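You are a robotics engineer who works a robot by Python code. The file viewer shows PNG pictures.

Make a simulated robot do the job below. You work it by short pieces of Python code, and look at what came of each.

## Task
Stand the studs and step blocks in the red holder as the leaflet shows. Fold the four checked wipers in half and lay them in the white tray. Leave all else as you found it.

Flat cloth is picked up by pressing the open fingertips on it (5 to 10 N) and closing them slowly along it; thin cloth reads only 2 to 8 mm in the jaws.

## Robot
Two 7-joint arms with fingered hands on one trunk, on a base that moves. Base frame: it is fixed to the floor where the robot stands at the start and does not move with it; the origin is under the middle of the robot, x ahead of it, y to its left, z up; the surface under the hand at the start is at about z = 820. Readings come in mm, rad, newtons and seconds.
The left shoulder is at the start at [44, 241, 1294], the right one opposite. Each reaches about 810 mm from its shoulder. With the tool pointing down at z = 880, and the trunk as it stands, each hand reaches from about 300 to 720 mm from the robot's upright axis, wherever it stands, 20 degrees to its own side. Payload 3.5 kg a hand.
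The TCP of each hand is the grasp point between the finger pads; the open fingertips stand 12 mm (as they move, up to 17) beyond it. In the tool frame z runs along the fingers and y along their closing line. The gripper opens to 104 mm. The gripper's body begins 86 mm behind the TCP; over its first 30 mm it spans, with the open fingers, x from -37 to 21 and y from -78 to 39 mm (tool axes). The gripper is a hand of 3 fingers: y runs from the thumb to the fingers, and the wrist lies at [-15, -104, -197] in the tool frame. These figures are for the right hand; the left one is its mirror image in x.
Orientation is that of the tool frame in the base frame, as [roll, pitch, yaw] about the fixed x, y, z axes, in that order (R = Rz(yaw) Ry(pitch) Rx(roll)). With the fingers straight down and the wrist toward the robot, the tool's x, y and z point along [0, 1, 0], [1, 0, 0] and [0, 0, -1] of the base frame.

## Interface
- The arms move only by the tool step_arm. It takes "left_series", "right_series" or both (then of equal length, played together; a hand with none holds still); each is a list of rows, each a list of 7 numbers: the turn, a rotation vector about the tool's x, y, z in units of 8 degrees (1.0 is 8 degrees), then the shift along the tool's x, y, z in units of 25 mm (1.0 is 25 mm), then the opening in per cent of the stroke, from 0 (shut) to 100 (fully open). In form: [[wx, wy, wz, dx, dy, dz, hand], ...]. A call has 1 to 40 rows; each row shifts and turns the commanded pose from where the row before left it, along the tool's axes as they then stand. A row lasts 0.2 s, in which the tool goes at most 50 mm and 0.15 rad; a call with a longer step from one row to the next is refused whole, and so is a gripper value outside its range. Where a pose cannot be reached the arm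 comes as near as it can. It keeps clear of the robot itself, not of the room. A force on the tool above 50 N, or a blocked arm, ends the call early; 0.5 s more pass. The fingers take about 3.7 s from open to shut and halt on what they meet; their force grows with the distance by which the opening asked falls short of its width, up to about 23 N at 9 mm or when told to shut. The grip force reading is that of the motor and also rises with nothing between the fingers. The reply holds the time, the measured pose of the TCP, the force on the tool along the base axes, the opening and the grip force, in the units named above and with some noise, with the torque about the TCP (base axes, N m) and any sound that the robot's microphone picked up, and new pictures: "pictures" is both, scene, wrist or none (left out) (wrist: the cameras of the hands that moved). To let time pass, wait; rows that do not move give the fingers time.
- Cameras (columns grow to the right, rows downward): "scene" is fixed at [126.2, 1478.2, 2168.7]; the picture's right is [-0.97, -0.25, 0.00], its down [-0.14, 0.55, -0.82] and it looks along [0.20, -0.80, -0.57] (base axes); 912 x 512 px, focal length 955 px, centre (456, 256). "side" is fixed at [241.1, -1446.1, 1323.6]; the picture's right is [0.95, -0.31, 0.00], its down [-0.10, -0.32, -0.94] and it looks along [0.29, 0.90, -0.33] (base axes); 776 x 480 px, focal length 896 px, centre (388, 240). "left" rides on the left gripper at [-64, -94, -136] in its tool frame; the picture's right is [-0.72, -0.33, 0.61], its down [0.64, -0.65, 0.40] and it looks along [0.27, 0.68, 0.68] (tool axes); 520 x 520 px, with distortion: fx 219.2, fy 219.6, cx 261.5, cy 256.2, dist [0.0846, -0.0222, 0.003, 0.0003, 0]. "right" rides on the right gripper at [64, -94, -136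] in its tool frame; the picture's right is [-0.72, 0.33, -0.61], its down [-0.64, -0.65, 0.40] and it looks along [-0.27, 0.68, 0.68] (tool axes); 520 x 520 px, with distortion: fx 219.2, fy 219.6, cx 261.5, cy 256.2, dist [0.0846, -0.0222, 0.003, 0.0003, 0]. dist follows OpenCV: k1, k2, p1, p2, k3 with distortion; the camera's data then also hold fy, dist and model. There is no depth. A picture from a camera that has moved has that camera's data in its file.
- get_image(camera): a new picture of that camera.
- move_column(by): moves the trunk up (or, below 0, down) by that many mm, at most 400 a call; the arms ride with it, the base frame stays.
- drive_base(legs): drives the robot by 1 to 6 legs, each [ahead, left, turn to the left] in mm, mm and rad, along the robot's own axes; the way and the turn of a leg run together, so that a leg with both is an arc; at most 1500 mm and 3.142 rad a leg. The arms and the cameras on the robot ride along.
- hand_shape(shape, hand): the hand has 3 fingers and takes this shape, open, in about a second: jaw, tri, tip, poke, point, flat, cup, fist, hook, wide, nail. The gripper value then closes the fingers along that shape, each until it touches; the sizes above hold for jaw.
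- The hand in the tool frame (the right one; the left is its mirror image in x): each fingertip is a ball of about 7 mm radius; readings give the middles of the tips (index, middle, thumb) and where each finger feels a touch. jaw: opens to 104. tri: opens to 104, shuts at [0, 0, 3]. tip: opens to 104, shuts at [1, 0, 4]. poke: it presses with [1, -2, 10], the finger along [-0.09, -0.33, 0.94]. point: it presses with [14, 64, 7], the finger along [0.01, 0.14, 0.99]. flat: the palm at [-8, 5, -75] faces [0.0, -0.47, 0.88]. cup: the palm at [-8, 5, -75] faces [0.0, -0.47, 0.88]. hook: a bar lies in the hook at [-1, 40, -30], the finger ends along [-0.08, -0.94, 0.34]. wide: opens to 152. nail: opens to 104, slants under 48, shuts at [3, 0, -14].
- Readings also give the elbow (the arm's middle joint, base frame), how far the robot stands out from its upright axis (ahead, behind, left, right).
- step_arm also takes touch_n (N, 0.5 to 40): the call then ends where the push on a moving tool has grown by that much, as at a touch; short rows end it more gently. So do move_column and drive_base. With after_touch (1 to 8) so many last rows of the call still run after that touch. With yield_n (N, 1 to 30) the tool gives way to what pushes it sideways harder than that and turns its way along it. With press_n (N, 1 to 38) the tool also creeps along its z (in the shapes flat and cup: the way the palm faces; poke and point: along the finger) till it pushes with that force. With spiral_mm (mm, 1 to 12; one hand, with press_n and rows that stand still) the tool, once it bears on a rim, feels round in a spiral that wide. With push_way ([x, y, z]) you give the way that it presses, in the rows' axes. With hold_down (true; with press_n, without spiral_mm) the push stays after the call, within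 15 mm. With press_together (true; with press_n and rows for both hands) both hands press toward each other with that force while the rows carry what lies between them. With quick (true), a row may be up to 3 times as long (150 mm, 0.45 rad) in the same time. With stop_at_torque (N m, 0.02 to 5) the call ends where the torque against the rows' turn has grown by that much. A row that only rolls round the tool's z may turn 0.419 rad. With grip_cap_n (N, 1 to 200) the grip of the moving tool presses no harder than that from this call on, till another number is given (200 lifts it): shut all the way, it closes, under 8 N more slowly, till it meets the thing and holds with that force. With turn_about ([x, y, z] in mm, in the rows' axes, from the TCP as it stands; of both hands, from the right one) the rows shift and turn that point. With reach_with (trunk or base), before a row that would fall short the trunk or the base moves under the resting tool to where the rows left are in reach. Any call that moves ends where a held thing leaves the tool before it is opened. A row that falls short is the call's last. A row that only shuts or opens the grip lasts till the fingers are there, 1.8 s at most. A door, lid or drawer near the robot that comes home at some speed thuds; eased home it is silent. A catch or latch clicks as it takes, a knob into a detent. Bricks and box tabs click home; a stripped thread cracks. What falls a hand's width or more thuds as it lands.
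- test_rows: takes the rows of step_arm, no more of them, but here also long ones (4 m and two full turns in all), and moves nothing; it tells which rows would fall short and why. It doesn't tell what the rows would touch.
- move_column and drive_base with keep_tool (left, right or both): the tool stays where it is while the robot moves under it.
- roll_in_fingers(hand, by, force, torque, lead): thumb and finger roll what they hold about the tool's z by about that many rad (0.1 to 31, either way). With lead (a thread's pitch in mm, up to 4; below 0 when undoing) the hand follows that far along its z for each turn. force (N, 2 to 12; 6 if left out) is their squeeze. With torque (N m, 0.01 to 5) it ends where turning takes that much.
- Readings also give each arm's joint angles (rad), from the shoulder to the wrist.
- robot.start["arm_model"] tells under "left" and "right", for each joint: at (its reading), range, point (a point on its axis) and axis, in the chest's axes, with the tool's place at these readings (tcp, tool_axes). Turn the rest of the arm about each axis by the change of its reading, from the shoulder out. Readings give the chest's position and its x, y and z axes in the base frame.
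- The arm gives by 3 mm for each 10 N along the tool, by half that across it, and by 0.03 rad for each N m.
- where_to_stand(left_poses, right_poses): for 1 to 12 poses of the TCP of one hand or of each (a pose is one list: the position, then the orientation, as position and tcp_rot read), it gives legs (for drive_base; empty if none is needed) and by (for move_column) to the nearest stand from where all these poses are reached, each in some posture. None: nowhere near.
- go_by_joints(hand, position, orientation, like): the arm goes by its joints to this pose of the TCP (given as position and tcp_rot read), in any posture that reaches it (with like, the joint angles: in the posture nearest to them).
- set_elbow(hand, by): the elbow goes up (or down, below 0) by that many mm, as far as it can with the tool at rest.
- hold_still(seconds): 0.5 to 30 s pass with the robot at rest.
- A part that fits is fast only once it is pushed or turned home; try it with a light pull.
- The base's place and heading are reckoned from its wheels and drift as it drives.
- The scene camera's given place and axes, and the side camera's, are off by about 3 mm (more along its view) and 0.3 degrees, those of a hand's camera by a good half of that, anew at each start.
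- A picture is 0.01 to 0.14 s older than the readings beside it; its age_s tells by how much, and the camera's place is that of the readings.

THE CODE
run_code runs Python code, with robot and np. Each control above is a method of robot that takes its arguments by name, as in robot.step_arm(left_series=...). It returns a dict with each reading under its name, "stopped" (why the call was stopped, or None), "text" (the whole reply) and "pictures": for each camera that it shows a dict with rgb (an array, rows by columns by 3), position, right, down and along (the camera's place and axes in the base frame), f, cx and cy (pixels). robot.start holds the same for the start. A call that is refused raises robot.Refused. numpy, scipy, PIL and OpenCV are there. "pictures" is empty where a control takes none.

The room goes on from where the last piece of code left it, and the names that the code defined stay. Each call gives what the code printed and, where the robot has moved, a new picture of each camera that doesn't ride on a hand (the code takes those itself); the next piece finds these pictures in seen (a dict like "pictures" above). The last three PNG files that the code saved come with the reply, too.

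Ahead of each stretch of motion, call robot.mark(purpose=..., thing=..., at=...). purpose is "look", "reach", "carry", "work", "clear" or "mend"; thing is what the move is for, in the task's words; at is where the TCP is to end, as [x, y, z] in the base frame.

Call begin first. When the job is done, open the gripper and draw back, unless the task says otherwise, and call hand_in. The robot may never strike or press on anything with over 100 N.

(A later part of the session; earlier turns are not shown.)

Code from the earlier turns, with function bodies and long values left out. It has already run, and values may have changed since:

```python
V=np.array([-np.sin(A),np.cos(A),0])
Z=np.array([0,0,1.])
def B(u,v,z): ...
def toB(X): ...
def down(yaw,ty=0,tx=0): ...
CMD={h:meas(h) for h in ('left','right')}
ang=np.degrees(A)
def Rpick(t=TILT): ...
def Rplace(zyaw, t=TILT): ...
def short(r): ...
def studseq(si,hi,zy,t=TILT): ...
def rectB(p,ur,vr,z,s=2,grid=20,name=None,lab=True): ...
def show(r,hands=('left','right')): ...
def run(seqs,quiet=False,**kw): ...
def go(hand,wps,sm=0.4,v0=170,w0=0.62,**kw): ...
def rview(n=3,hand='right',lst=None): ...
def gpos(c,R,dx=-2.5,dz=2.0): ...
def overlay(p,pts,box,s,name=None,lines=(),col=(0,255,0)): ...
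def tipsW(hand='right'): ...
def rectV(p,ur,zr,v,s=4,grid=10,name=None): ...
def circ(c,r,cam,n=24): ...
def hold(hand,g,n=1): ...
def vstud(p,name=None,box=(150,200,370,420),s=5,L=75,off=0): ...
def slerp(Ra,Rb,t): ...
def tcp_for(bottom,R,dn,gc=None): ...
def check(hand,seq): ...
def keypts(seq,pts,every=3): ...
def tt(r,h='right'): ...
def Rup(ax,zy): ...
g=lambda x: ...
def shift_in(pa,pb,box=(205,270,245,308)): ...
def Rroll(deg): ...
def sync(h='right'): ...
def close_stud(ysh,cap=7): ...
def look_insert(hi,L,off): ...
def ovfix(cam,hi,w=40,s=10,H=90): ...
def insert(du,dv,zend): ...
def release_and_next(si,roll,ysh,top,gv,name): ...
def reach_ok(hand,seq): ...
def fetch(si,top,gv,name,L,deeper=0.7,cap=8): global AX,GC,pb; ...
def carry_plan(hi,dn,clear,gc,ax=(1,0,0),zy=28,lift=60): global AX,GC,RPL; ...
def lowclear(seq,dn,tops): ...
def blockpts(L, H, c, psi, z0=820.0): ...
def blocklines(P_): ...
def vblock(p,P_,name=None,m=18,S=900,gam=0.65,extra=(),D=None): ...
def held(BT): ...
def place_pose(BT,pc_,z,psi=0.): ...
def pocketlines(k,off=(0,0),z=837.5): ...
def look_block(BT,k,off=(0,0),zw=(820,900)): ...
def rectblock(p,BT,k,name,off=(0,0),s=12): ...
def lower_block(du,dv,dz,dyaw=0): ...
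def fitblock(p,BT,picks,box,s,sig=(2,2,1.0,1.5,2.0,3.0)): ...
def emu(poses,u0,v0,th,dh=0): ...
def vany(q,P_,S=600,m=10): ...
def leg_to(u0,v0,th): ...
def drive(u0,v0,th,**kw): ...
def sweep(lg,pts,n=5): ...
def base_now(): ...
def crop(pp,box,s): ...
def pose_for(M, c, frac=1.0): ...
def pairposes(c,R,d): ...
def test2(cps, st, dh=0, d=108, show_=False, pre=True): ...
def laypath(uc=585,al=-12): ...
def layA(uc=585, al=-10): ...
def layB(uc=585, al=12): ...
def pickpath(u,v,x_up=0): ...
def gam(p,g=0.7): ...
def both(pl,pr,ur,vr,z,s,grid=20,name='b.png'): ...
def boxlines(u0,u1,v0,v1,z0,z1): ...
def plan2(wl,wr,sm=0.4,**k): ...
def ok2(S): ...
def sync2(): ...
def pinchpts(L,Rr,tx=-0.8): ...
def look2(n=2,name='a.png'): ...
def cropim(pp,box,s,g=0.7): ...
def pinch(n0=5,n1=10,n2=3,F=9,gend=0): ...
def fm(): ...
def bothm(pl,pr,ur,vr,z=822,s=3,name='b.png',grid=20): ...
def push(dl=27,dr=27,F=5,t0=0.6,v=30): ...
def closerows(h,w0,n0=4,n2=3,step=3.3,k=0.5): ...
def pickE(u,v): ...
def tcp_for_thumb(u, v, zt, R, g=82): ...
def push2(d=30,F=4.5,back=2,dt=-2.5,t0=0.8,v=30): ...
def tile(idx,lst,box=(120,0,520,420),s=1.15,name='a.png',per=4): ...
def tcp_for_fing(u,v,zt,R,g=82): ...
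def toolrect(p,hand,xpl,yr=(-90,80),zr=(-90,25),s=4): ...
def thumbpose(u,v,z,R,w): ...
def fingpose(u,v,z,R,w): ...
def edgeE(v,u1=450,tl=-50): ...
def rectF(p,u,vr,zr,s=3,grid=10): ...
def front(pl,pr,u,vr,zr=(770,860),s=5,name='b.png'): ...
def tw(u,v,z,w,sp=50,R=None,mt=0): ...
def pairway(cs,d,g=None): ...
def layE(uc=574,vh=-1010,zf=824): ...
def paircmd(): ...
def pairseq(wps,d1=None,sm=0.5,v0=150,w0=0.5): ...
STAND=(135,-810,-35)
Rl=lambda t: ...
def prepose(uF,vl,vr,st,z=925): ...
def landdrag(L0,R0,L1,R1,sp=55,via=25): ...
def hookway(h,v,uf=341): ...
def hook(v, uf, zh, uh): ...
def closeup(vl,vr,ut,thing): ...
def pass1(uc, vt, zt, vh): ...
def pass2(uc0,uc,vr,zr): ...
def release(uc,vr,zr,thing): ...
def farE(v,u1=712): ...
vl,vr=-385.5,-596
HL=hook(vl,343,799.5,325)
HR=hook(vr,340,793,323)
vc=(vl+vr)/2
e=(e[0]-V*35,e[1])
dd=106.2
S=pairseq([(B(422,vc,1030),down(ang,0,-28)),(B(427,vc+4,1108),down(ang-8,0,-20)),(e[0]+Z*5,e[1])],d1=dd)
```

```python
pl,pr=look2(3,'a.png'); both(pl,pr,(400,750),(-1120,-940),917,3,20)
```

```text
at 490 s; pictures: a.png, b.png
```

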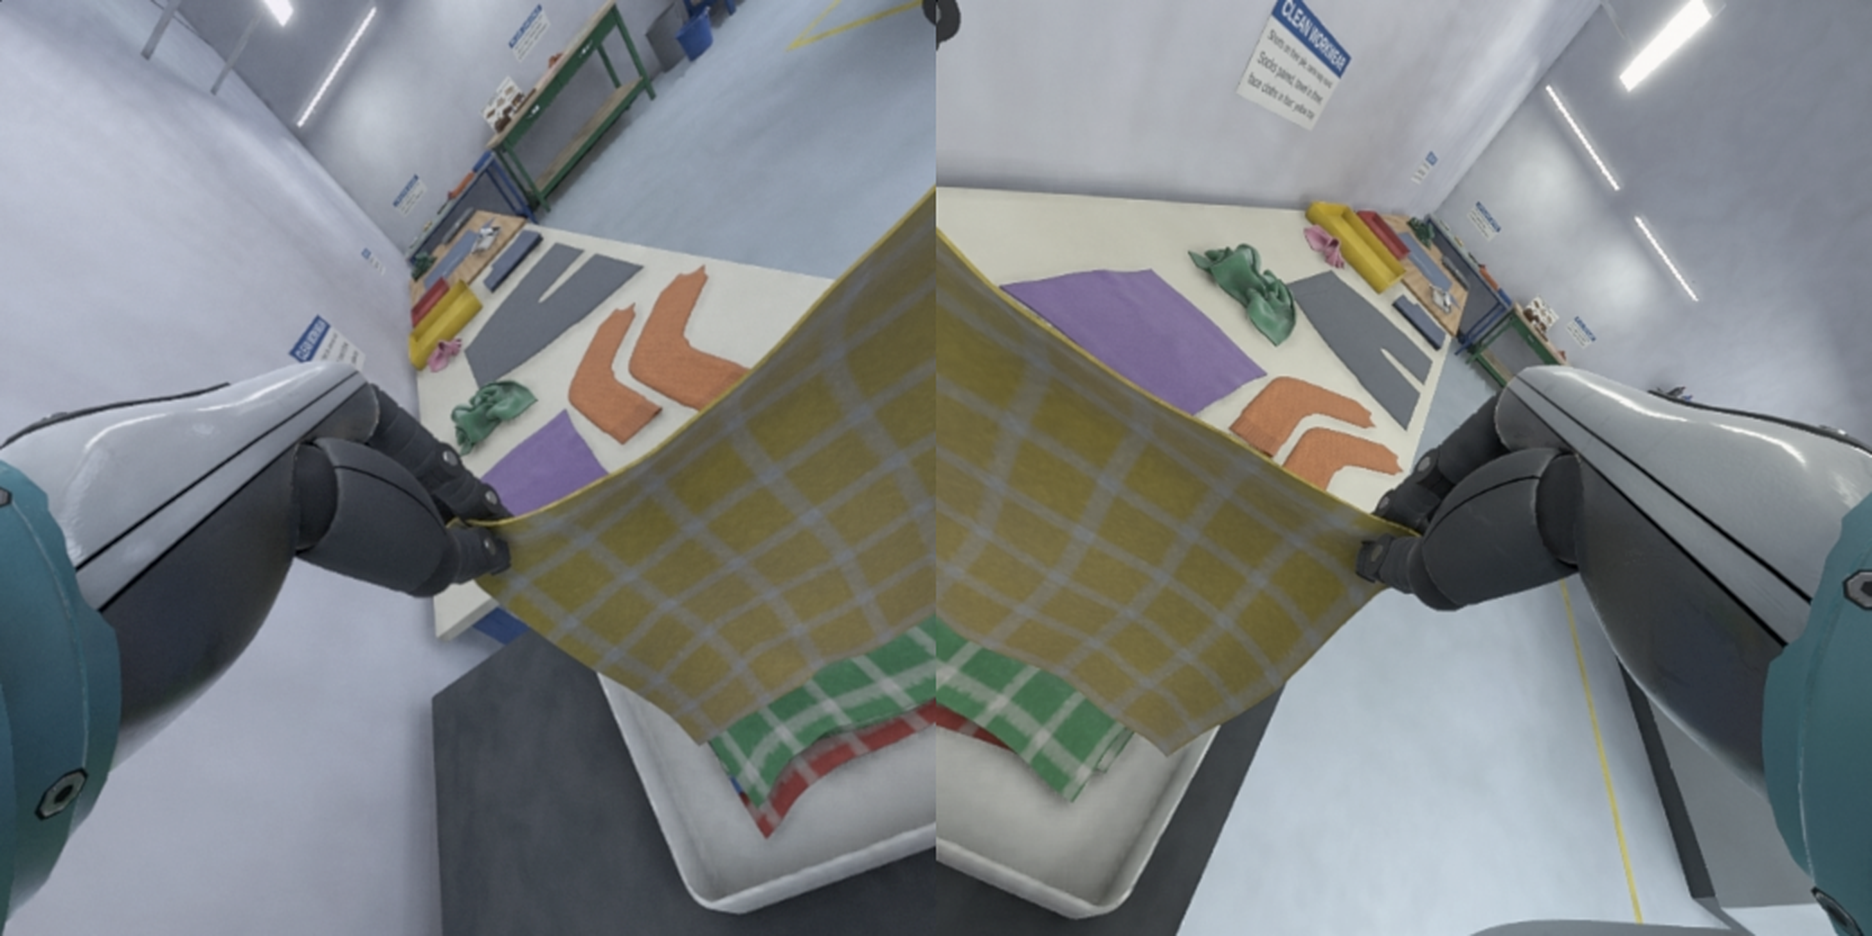

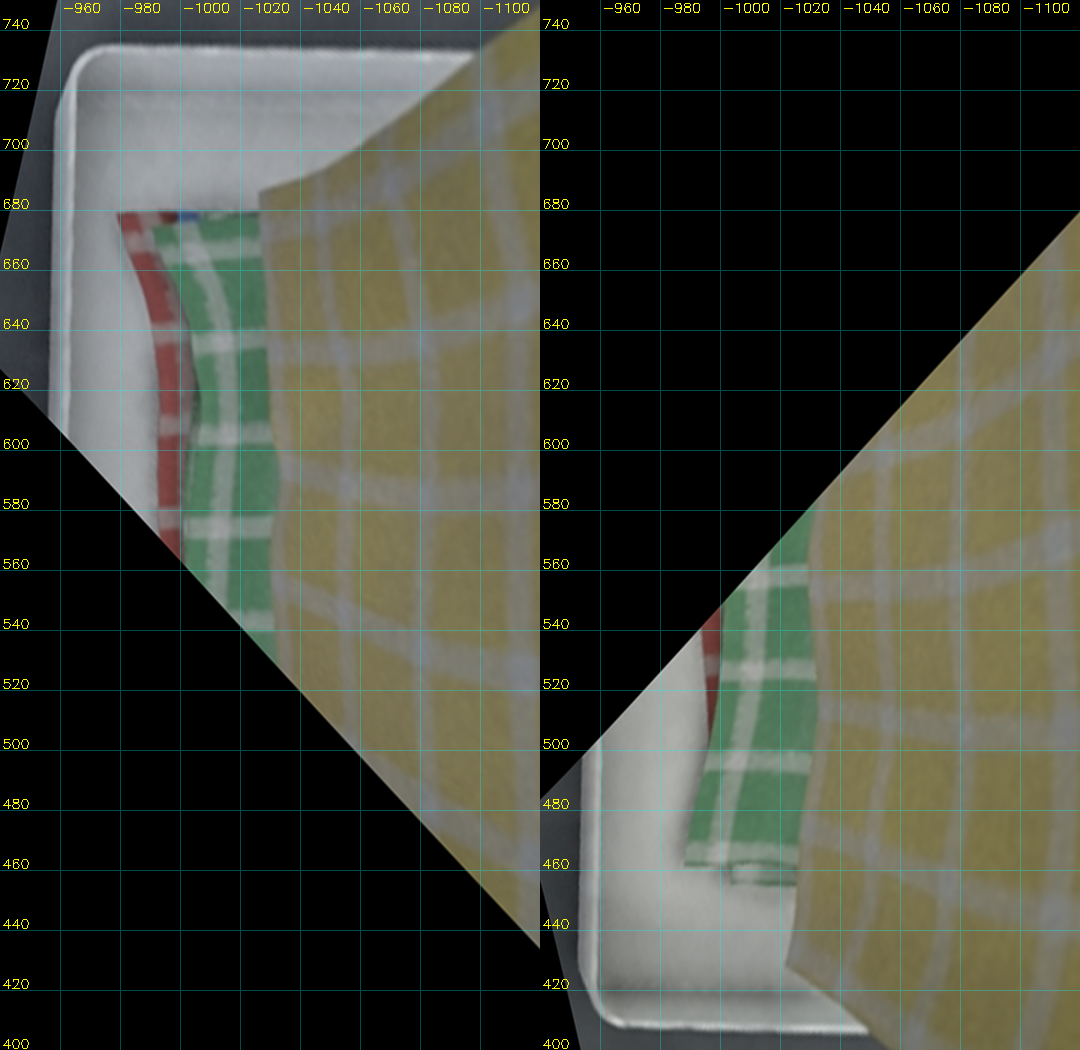

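```python
sync2()
uc0=569
robot.mark(purpose='work',thing='yellow wiper, lay its lower half in the white tray',at=list(map(float,B(uc0-dd,-1128,957))))
W=pass1(uc0,-1028,1075,-1007)
W[0]=(B(uc0-3,-1022,1118),Rl(-12),None,70)
S=pairseq(W,dd-0.3,sm=0.4)
if ok2(S):
    r=run(S); fm()
    pl,pr=look2(3,'a.png'); both(pl,pr,(380,770),(-1200,-940),841,2.6,20)
```

```text
t 494.2 stopped: None base [-75.4, -823.9, -0.863] chest [-48.2, -852.1, 1238.6]
  left B [  675.42 -1130.32   957.4 ] err [ 0.18 -1.4  -0.6 ] [-0.02  0.28  0.13] F [0.0, 0.4, -0.1] w 0.0 gf 12.3 elb [333.0, -891.0, 1078.0]
    q [1.042, 0.129, -0.555, 1.115, 0.894, -1.251, -0.513] tips [[-8.3, 1.1, 4.1], [10.3, -0.3, 4.8], [2.5, -5.8, 3.4]]
  right B [  463.02 -1130.01   957.6 ] err [-0.33 -0.96 -0.4 ] [ 0.1   0.12 -0.06] F [0.1, 0.0, 0.0] w 0.0 gf 12.4 elb [-15.0, -1246.0, 1268.0]
    q [1.819, 0.054, -2.026, 1.758, 1.29, -1.754, 2.665] tips [[5.6, 3.4, 3.8], [-11.3, 0.3, 3.7], [1.2, -7.6, 3.5]]
  > left joints allow a turn about the tool's z of: [0.524, -1.047]
  > right joints allow a turn about the tool's z of: [0.524, -2.094]
left F [-0.1 -0.4  0.1] M [-0.07 -0.02 -0.  ] tilt -5.02 [[667.1, -1131.8, 953.4], [685.7, -1130.5, 952.6], [677.9, -1124.8, 953.5]]
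right F [ 0.1 -0.  -0. ] M [ 0.01  0.   -0.03] tilt -4.9 [[468.6, -1133.7, 954.1], [451.7, -1130.6, 953.9], [464.2, -1122.7, 953.5]]
at 494 s; pictures: scene, side, a.png, b.png
```

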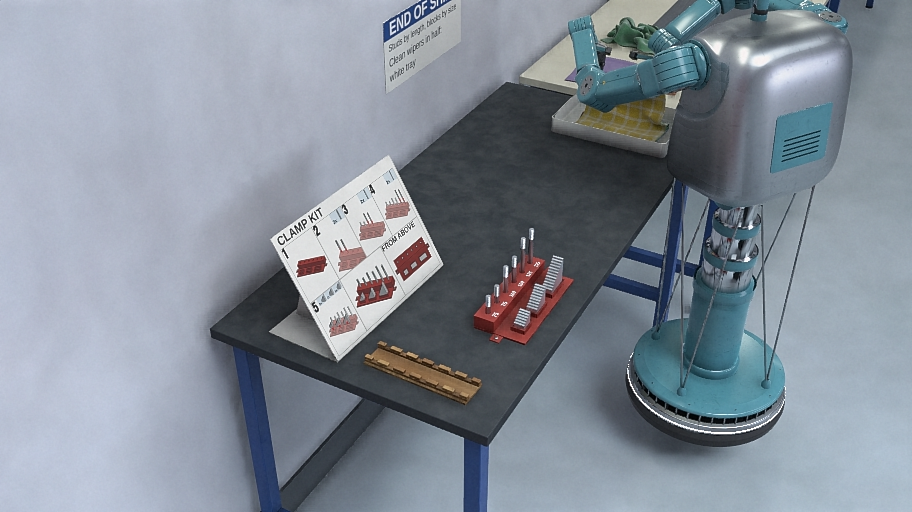

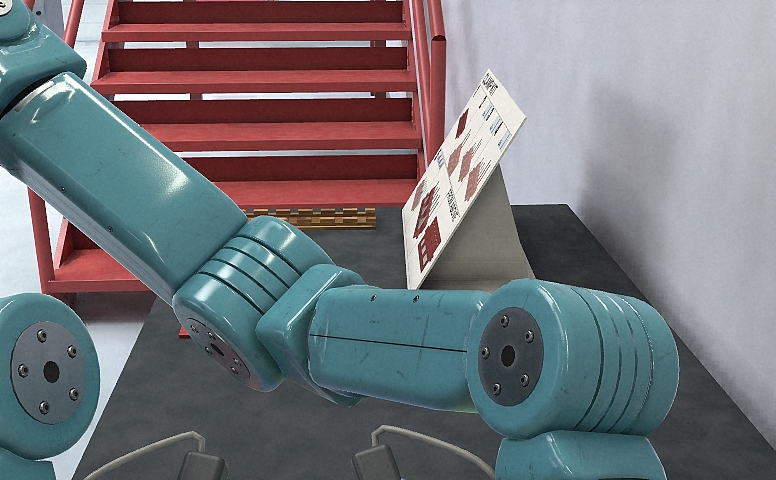

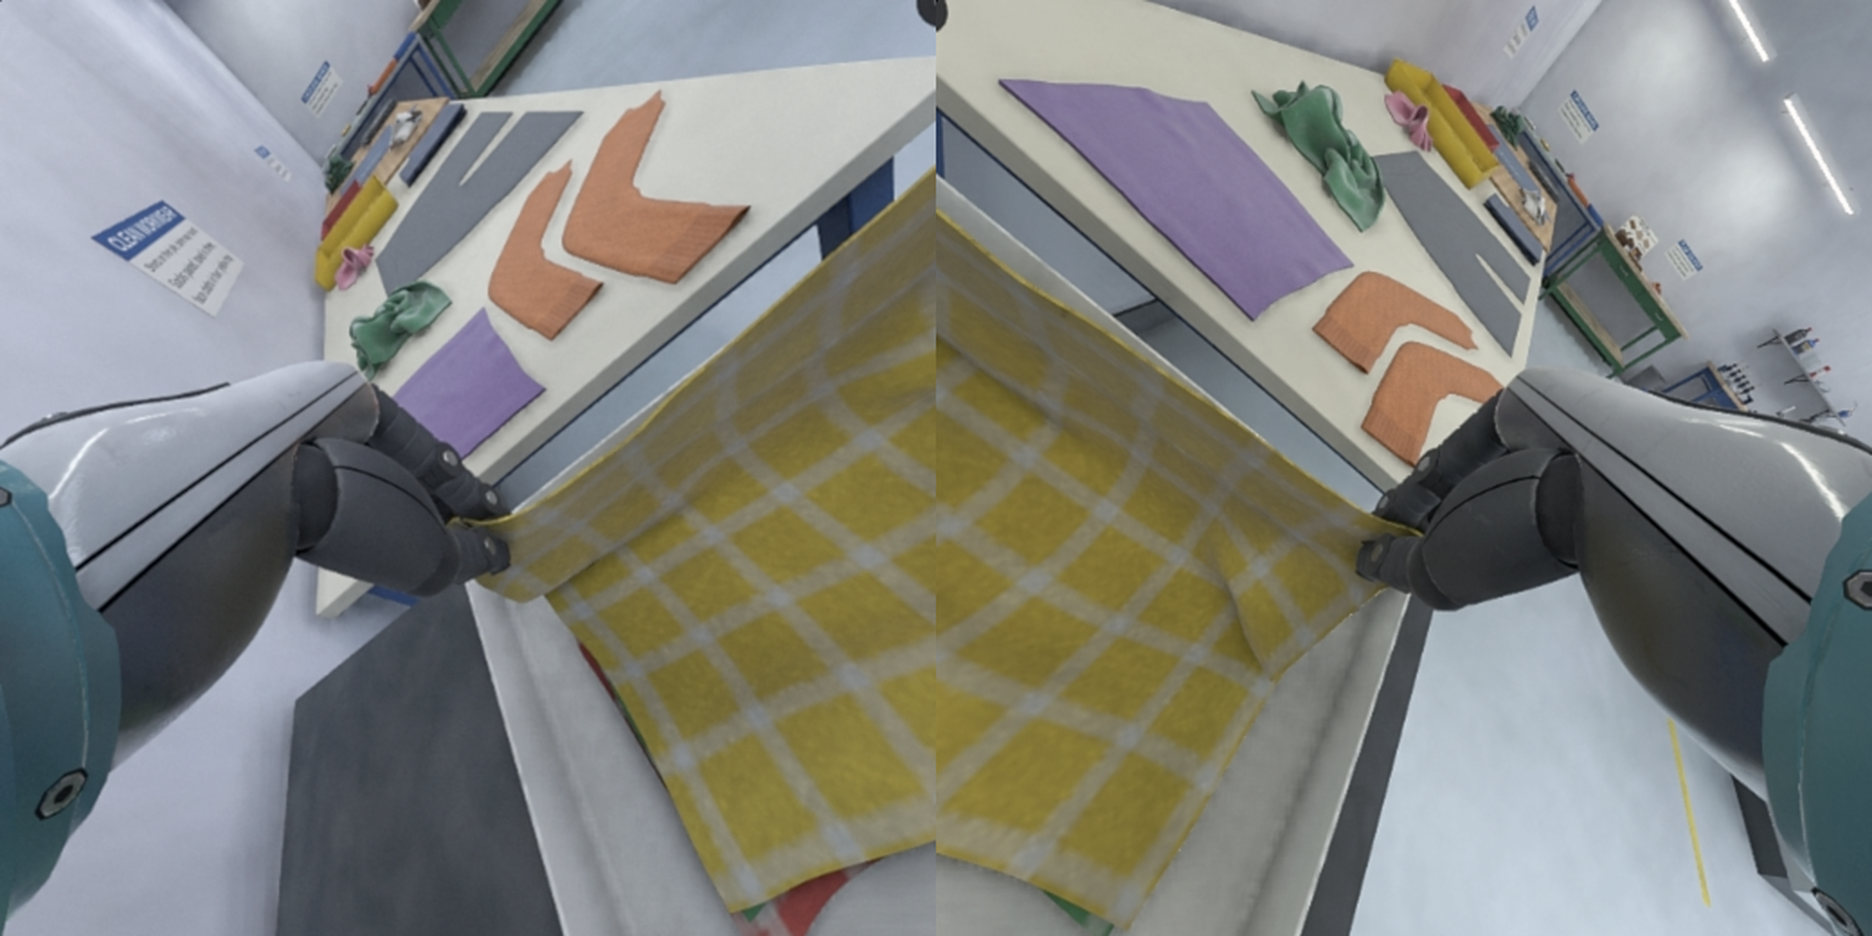

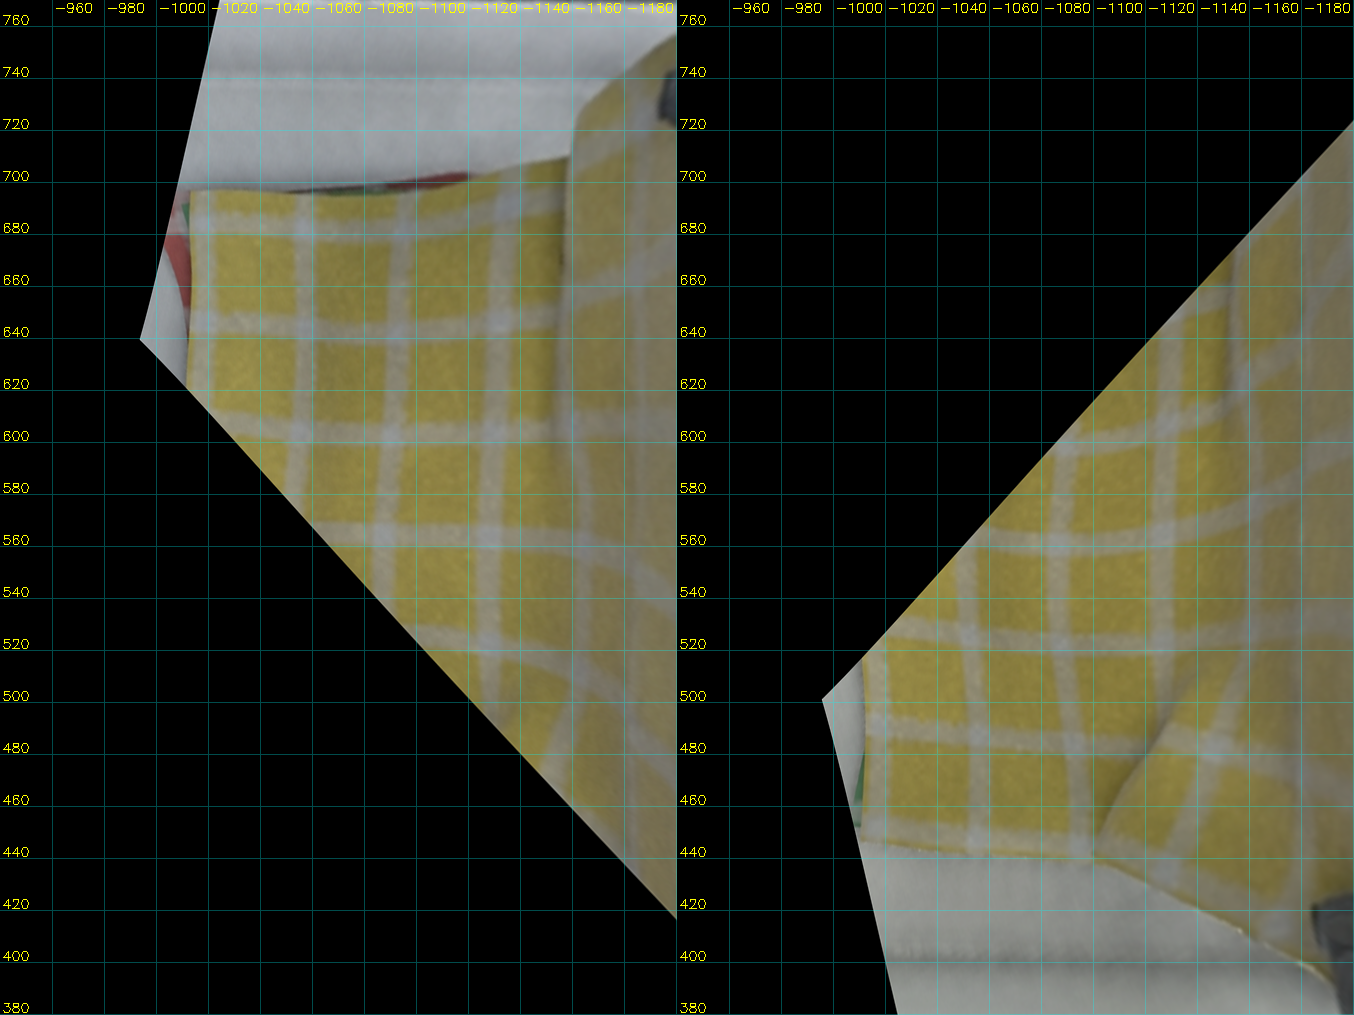

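```python
robot.mark(purpose='work',thing='yellow wiper, draw the lower half out smooth',at=list(map(float,B(570-dd,-1170,952))))
S=pairseq([(B(570,-1158,972),Rl(-5),None,70),(B(570,-1170,966),Rl(-5),None,60),(B(570,-1172,951),Rl(-5),None,60)],dd-0.3,sm=0.3)
if ok2(S):
    r=run(S); fm()
    pl,pr=look2(3,'a.png'); both(pl,pr,(380,770),(-1240,-980),850,2.6,20)
```

```text
t 496.1 stopped: None base [-75.4, -823.8, -0.863] chest [-48.1, -852.1, 1238.6]
  left B [  676.31 -1173.05   950.3 ] err [ 0.14 -1.11 -0.7 ] [-0.02  0.28  0.13] F [0.3, 0.3, -0.3] w 0.0 gf 12.2 elb [313.0, -929.0, 1108.0]
    q [1.154, -0.002, -0.569, 0.822, 0.885, -1.143, -0.597] tips [[-8.3, 1.1, 4.1], [10.3, -0.3, 4.8], [2.5, -5.8, 3.4]]
  right B [  464.03 -1171.98   950.7 ] err [-0.06  0.03 -0.3 ] [-0.02  0.13 -0.17] F [-0.1, -0.3, -0.6] w 0.0 gf 11.7 elb [-37.0, -1265.0, 1266.0]
    q [1.815, 0.15, -2.059, 1.752, 1.225, -1.703, 2.588] tips [[5.6, 3.4, 3.8], [-11.3, 0.3, 3.7], [1.2, -7.6, 3.5]]
  > left joints allow a turn about the tool's z of: [0.175, -1.047]
  > right joints allow a turn about the tool's z of: [0.698, -1.92]
left F [ 0.2 -0.4  0.3] M [-0.07 -0.06  0.  ] tilt -5.02 [[668.0, -1174.5, 946.3], [686.6, -1173.2, 945.5], [678.8, -1167.6, 946.4]]
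right F [-0.   0.3  0.6] M [ 0.02  0.03 -0.06] tilt -5.02 [[469.6, -1175.7, 947.2], [452.7, -1172.6, 947.0], [465.2, -1164.7, 946.6]]
at 496 s; pictures: scene, side, a.png, b.png
```

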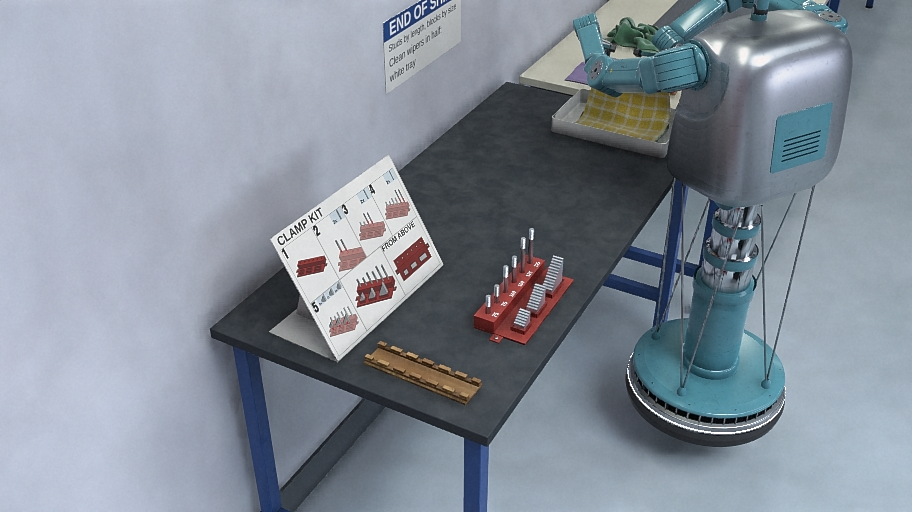

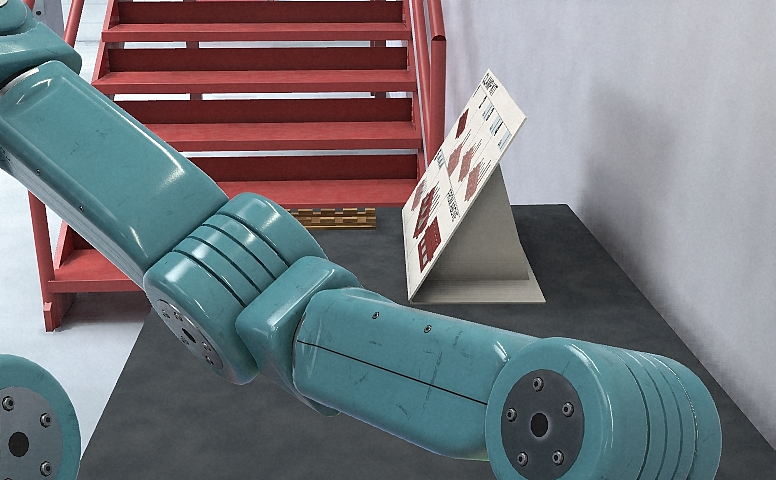

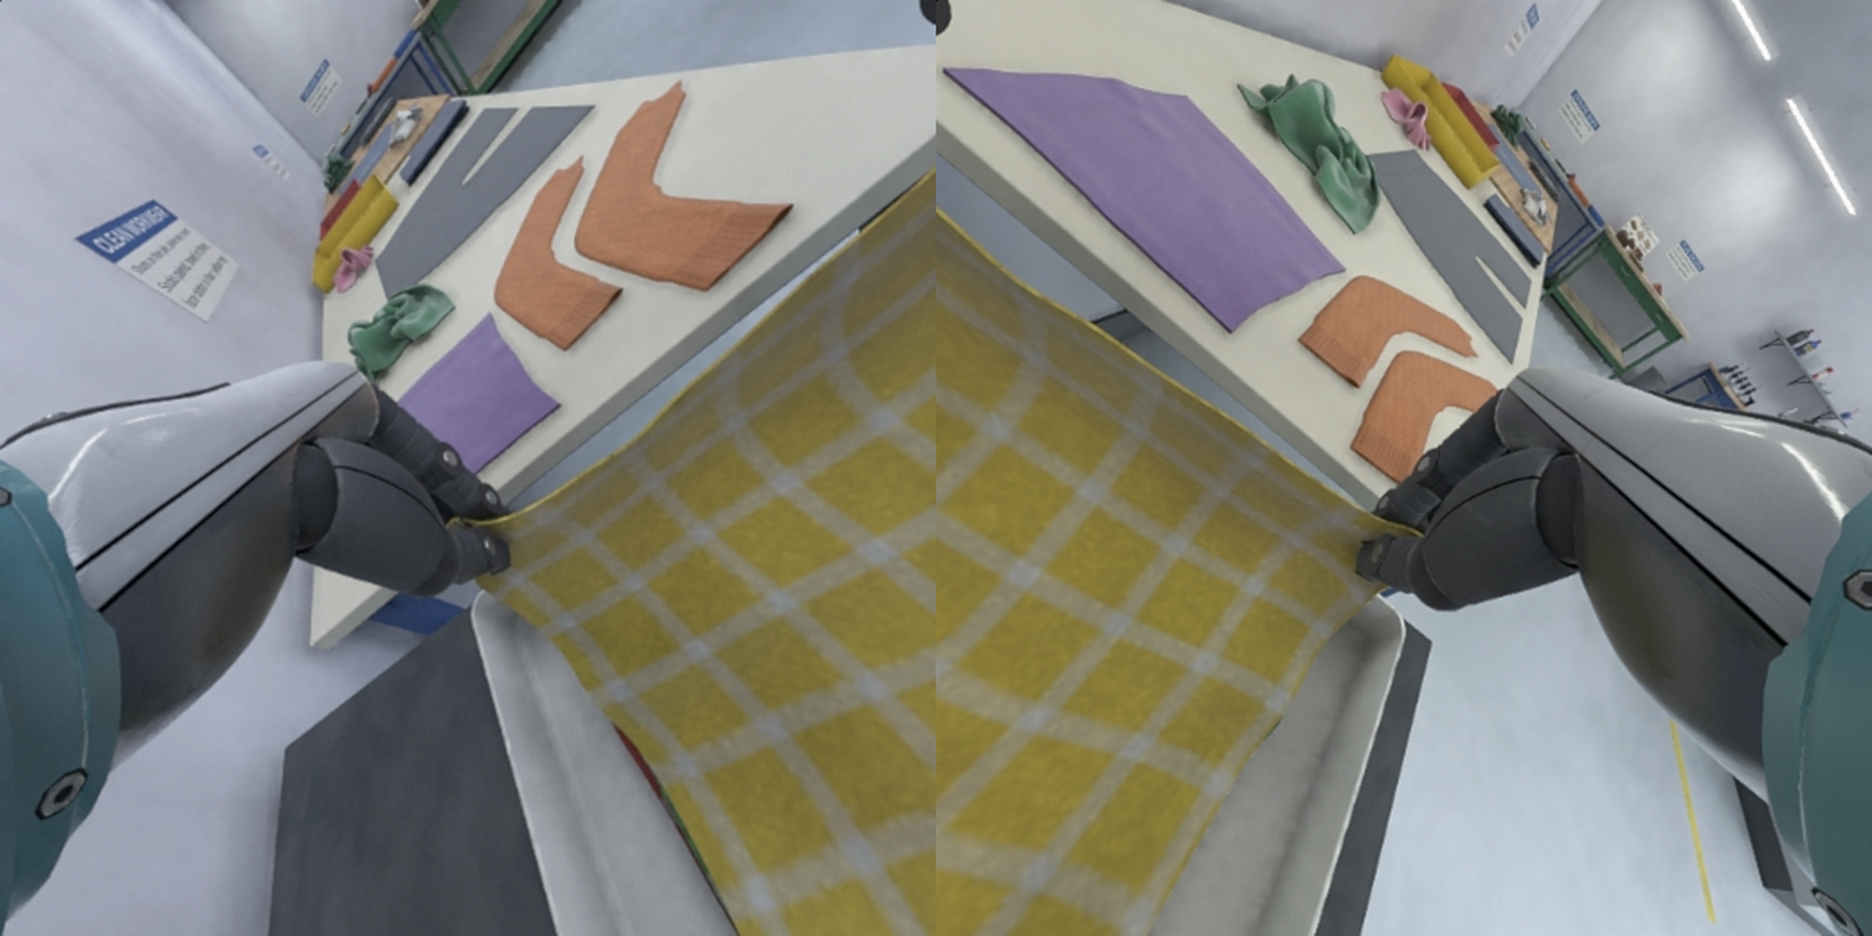

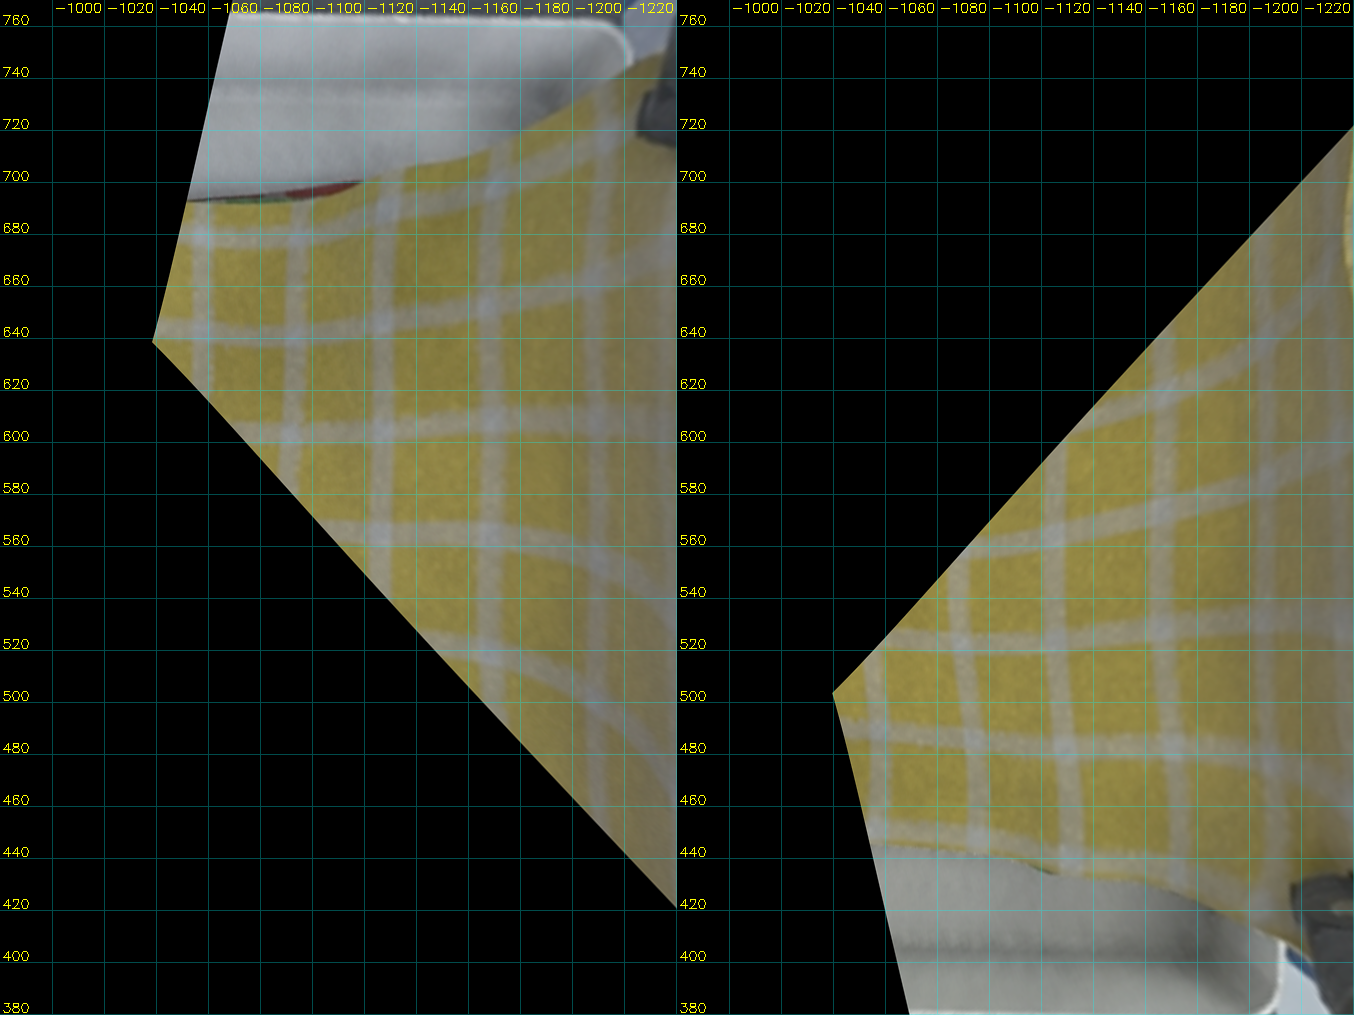

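```python
uc,vrr,zr=571,-1042,867
robot.mark(purpose='work',thing='yellow wiper, fold it in half in the white tray',at=list(map(float,B(uc-dd,vrr,zr))))
W=[(B(570,-1148,960),Rl(-5),None,80),(B(570,-1114,965),Rl(-6),None,90),(B(570.5,-1081,953),Rl(-8),None,90),(B(uc,-1055,924),Rl(-11),None,90),(B(uc,-1044,892),Rl(-13),None,80),(B(uc,vrr,zr),Rl(-14),None,60)]
S=pairseq(W,dd-0.3,sm=0.4)
if ok2(S):
    r=run(S); fm()
    pl,pr=look2(3,'a.png'); both(pl,pr,(380,770),(-1200,-940),842,2.6,20)
```

```text
t 499.4 stopped: None base [-75.4, -823.9, -0.863] chest [-48.2, -852.2, 1238.7]
  left B [  677.19 -1043.01   866.4 ] err [ 0.03 -1.05 -0.6 ] [ 0.22  0.34 -0.16] F [-0.2, 0.4, -0.8] w 0.0 gf 11.4 elb [327.0, -787.0, 1005.0]
    q [0.658, 0.332, -0.419, 1.356, 1.052, -1.058, -0.74] tips [[-8.1, 0.3, 3.5], [10.3, -0.3, 4.8], [2.5, -5.8, 3.4]]
  right B [  464.87 -1042.58   867.  ] err [-0.37 -0.5   0.  ] [0.21 0.09 0.13] F [0.1, 0.6, 0.0] w 0.0 gf 12.0 elb [35.0, -1164.0, 1145.0]
    q [1.389, -0.253, -2.005, 1.419, 0.993, -2.005, 2.733] tips [[5.6, 3.4, 3.8], [-12.1, -0.1, 2.9], [1.2, -7.6, 3.5]]
  > left joints allow a turn about the tool's z of: [1.047, -0.873]
  > right joints allow a turn about the tool's z of: [0.349, -2.443]
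left F [-0.3 -0.5  0.7] M [-0.13 -0.03 -0.02] tilt -13.78 [[669.1, -1044.2, 863.0], [687.5, -1043.8, 861.7], [679.7, -1038.2, 861.7]]
right F [-0.1 -0.6 -0.1] M [-0.07  0.04 -0.04] tilt -13.78 [[470.5, -1046.8, 864.1], [452.8, -1043.2, 864.1], [466.1, -1036.0, 861.8]]
at 500 s; pictures: scene, side, a.png, b.png
```

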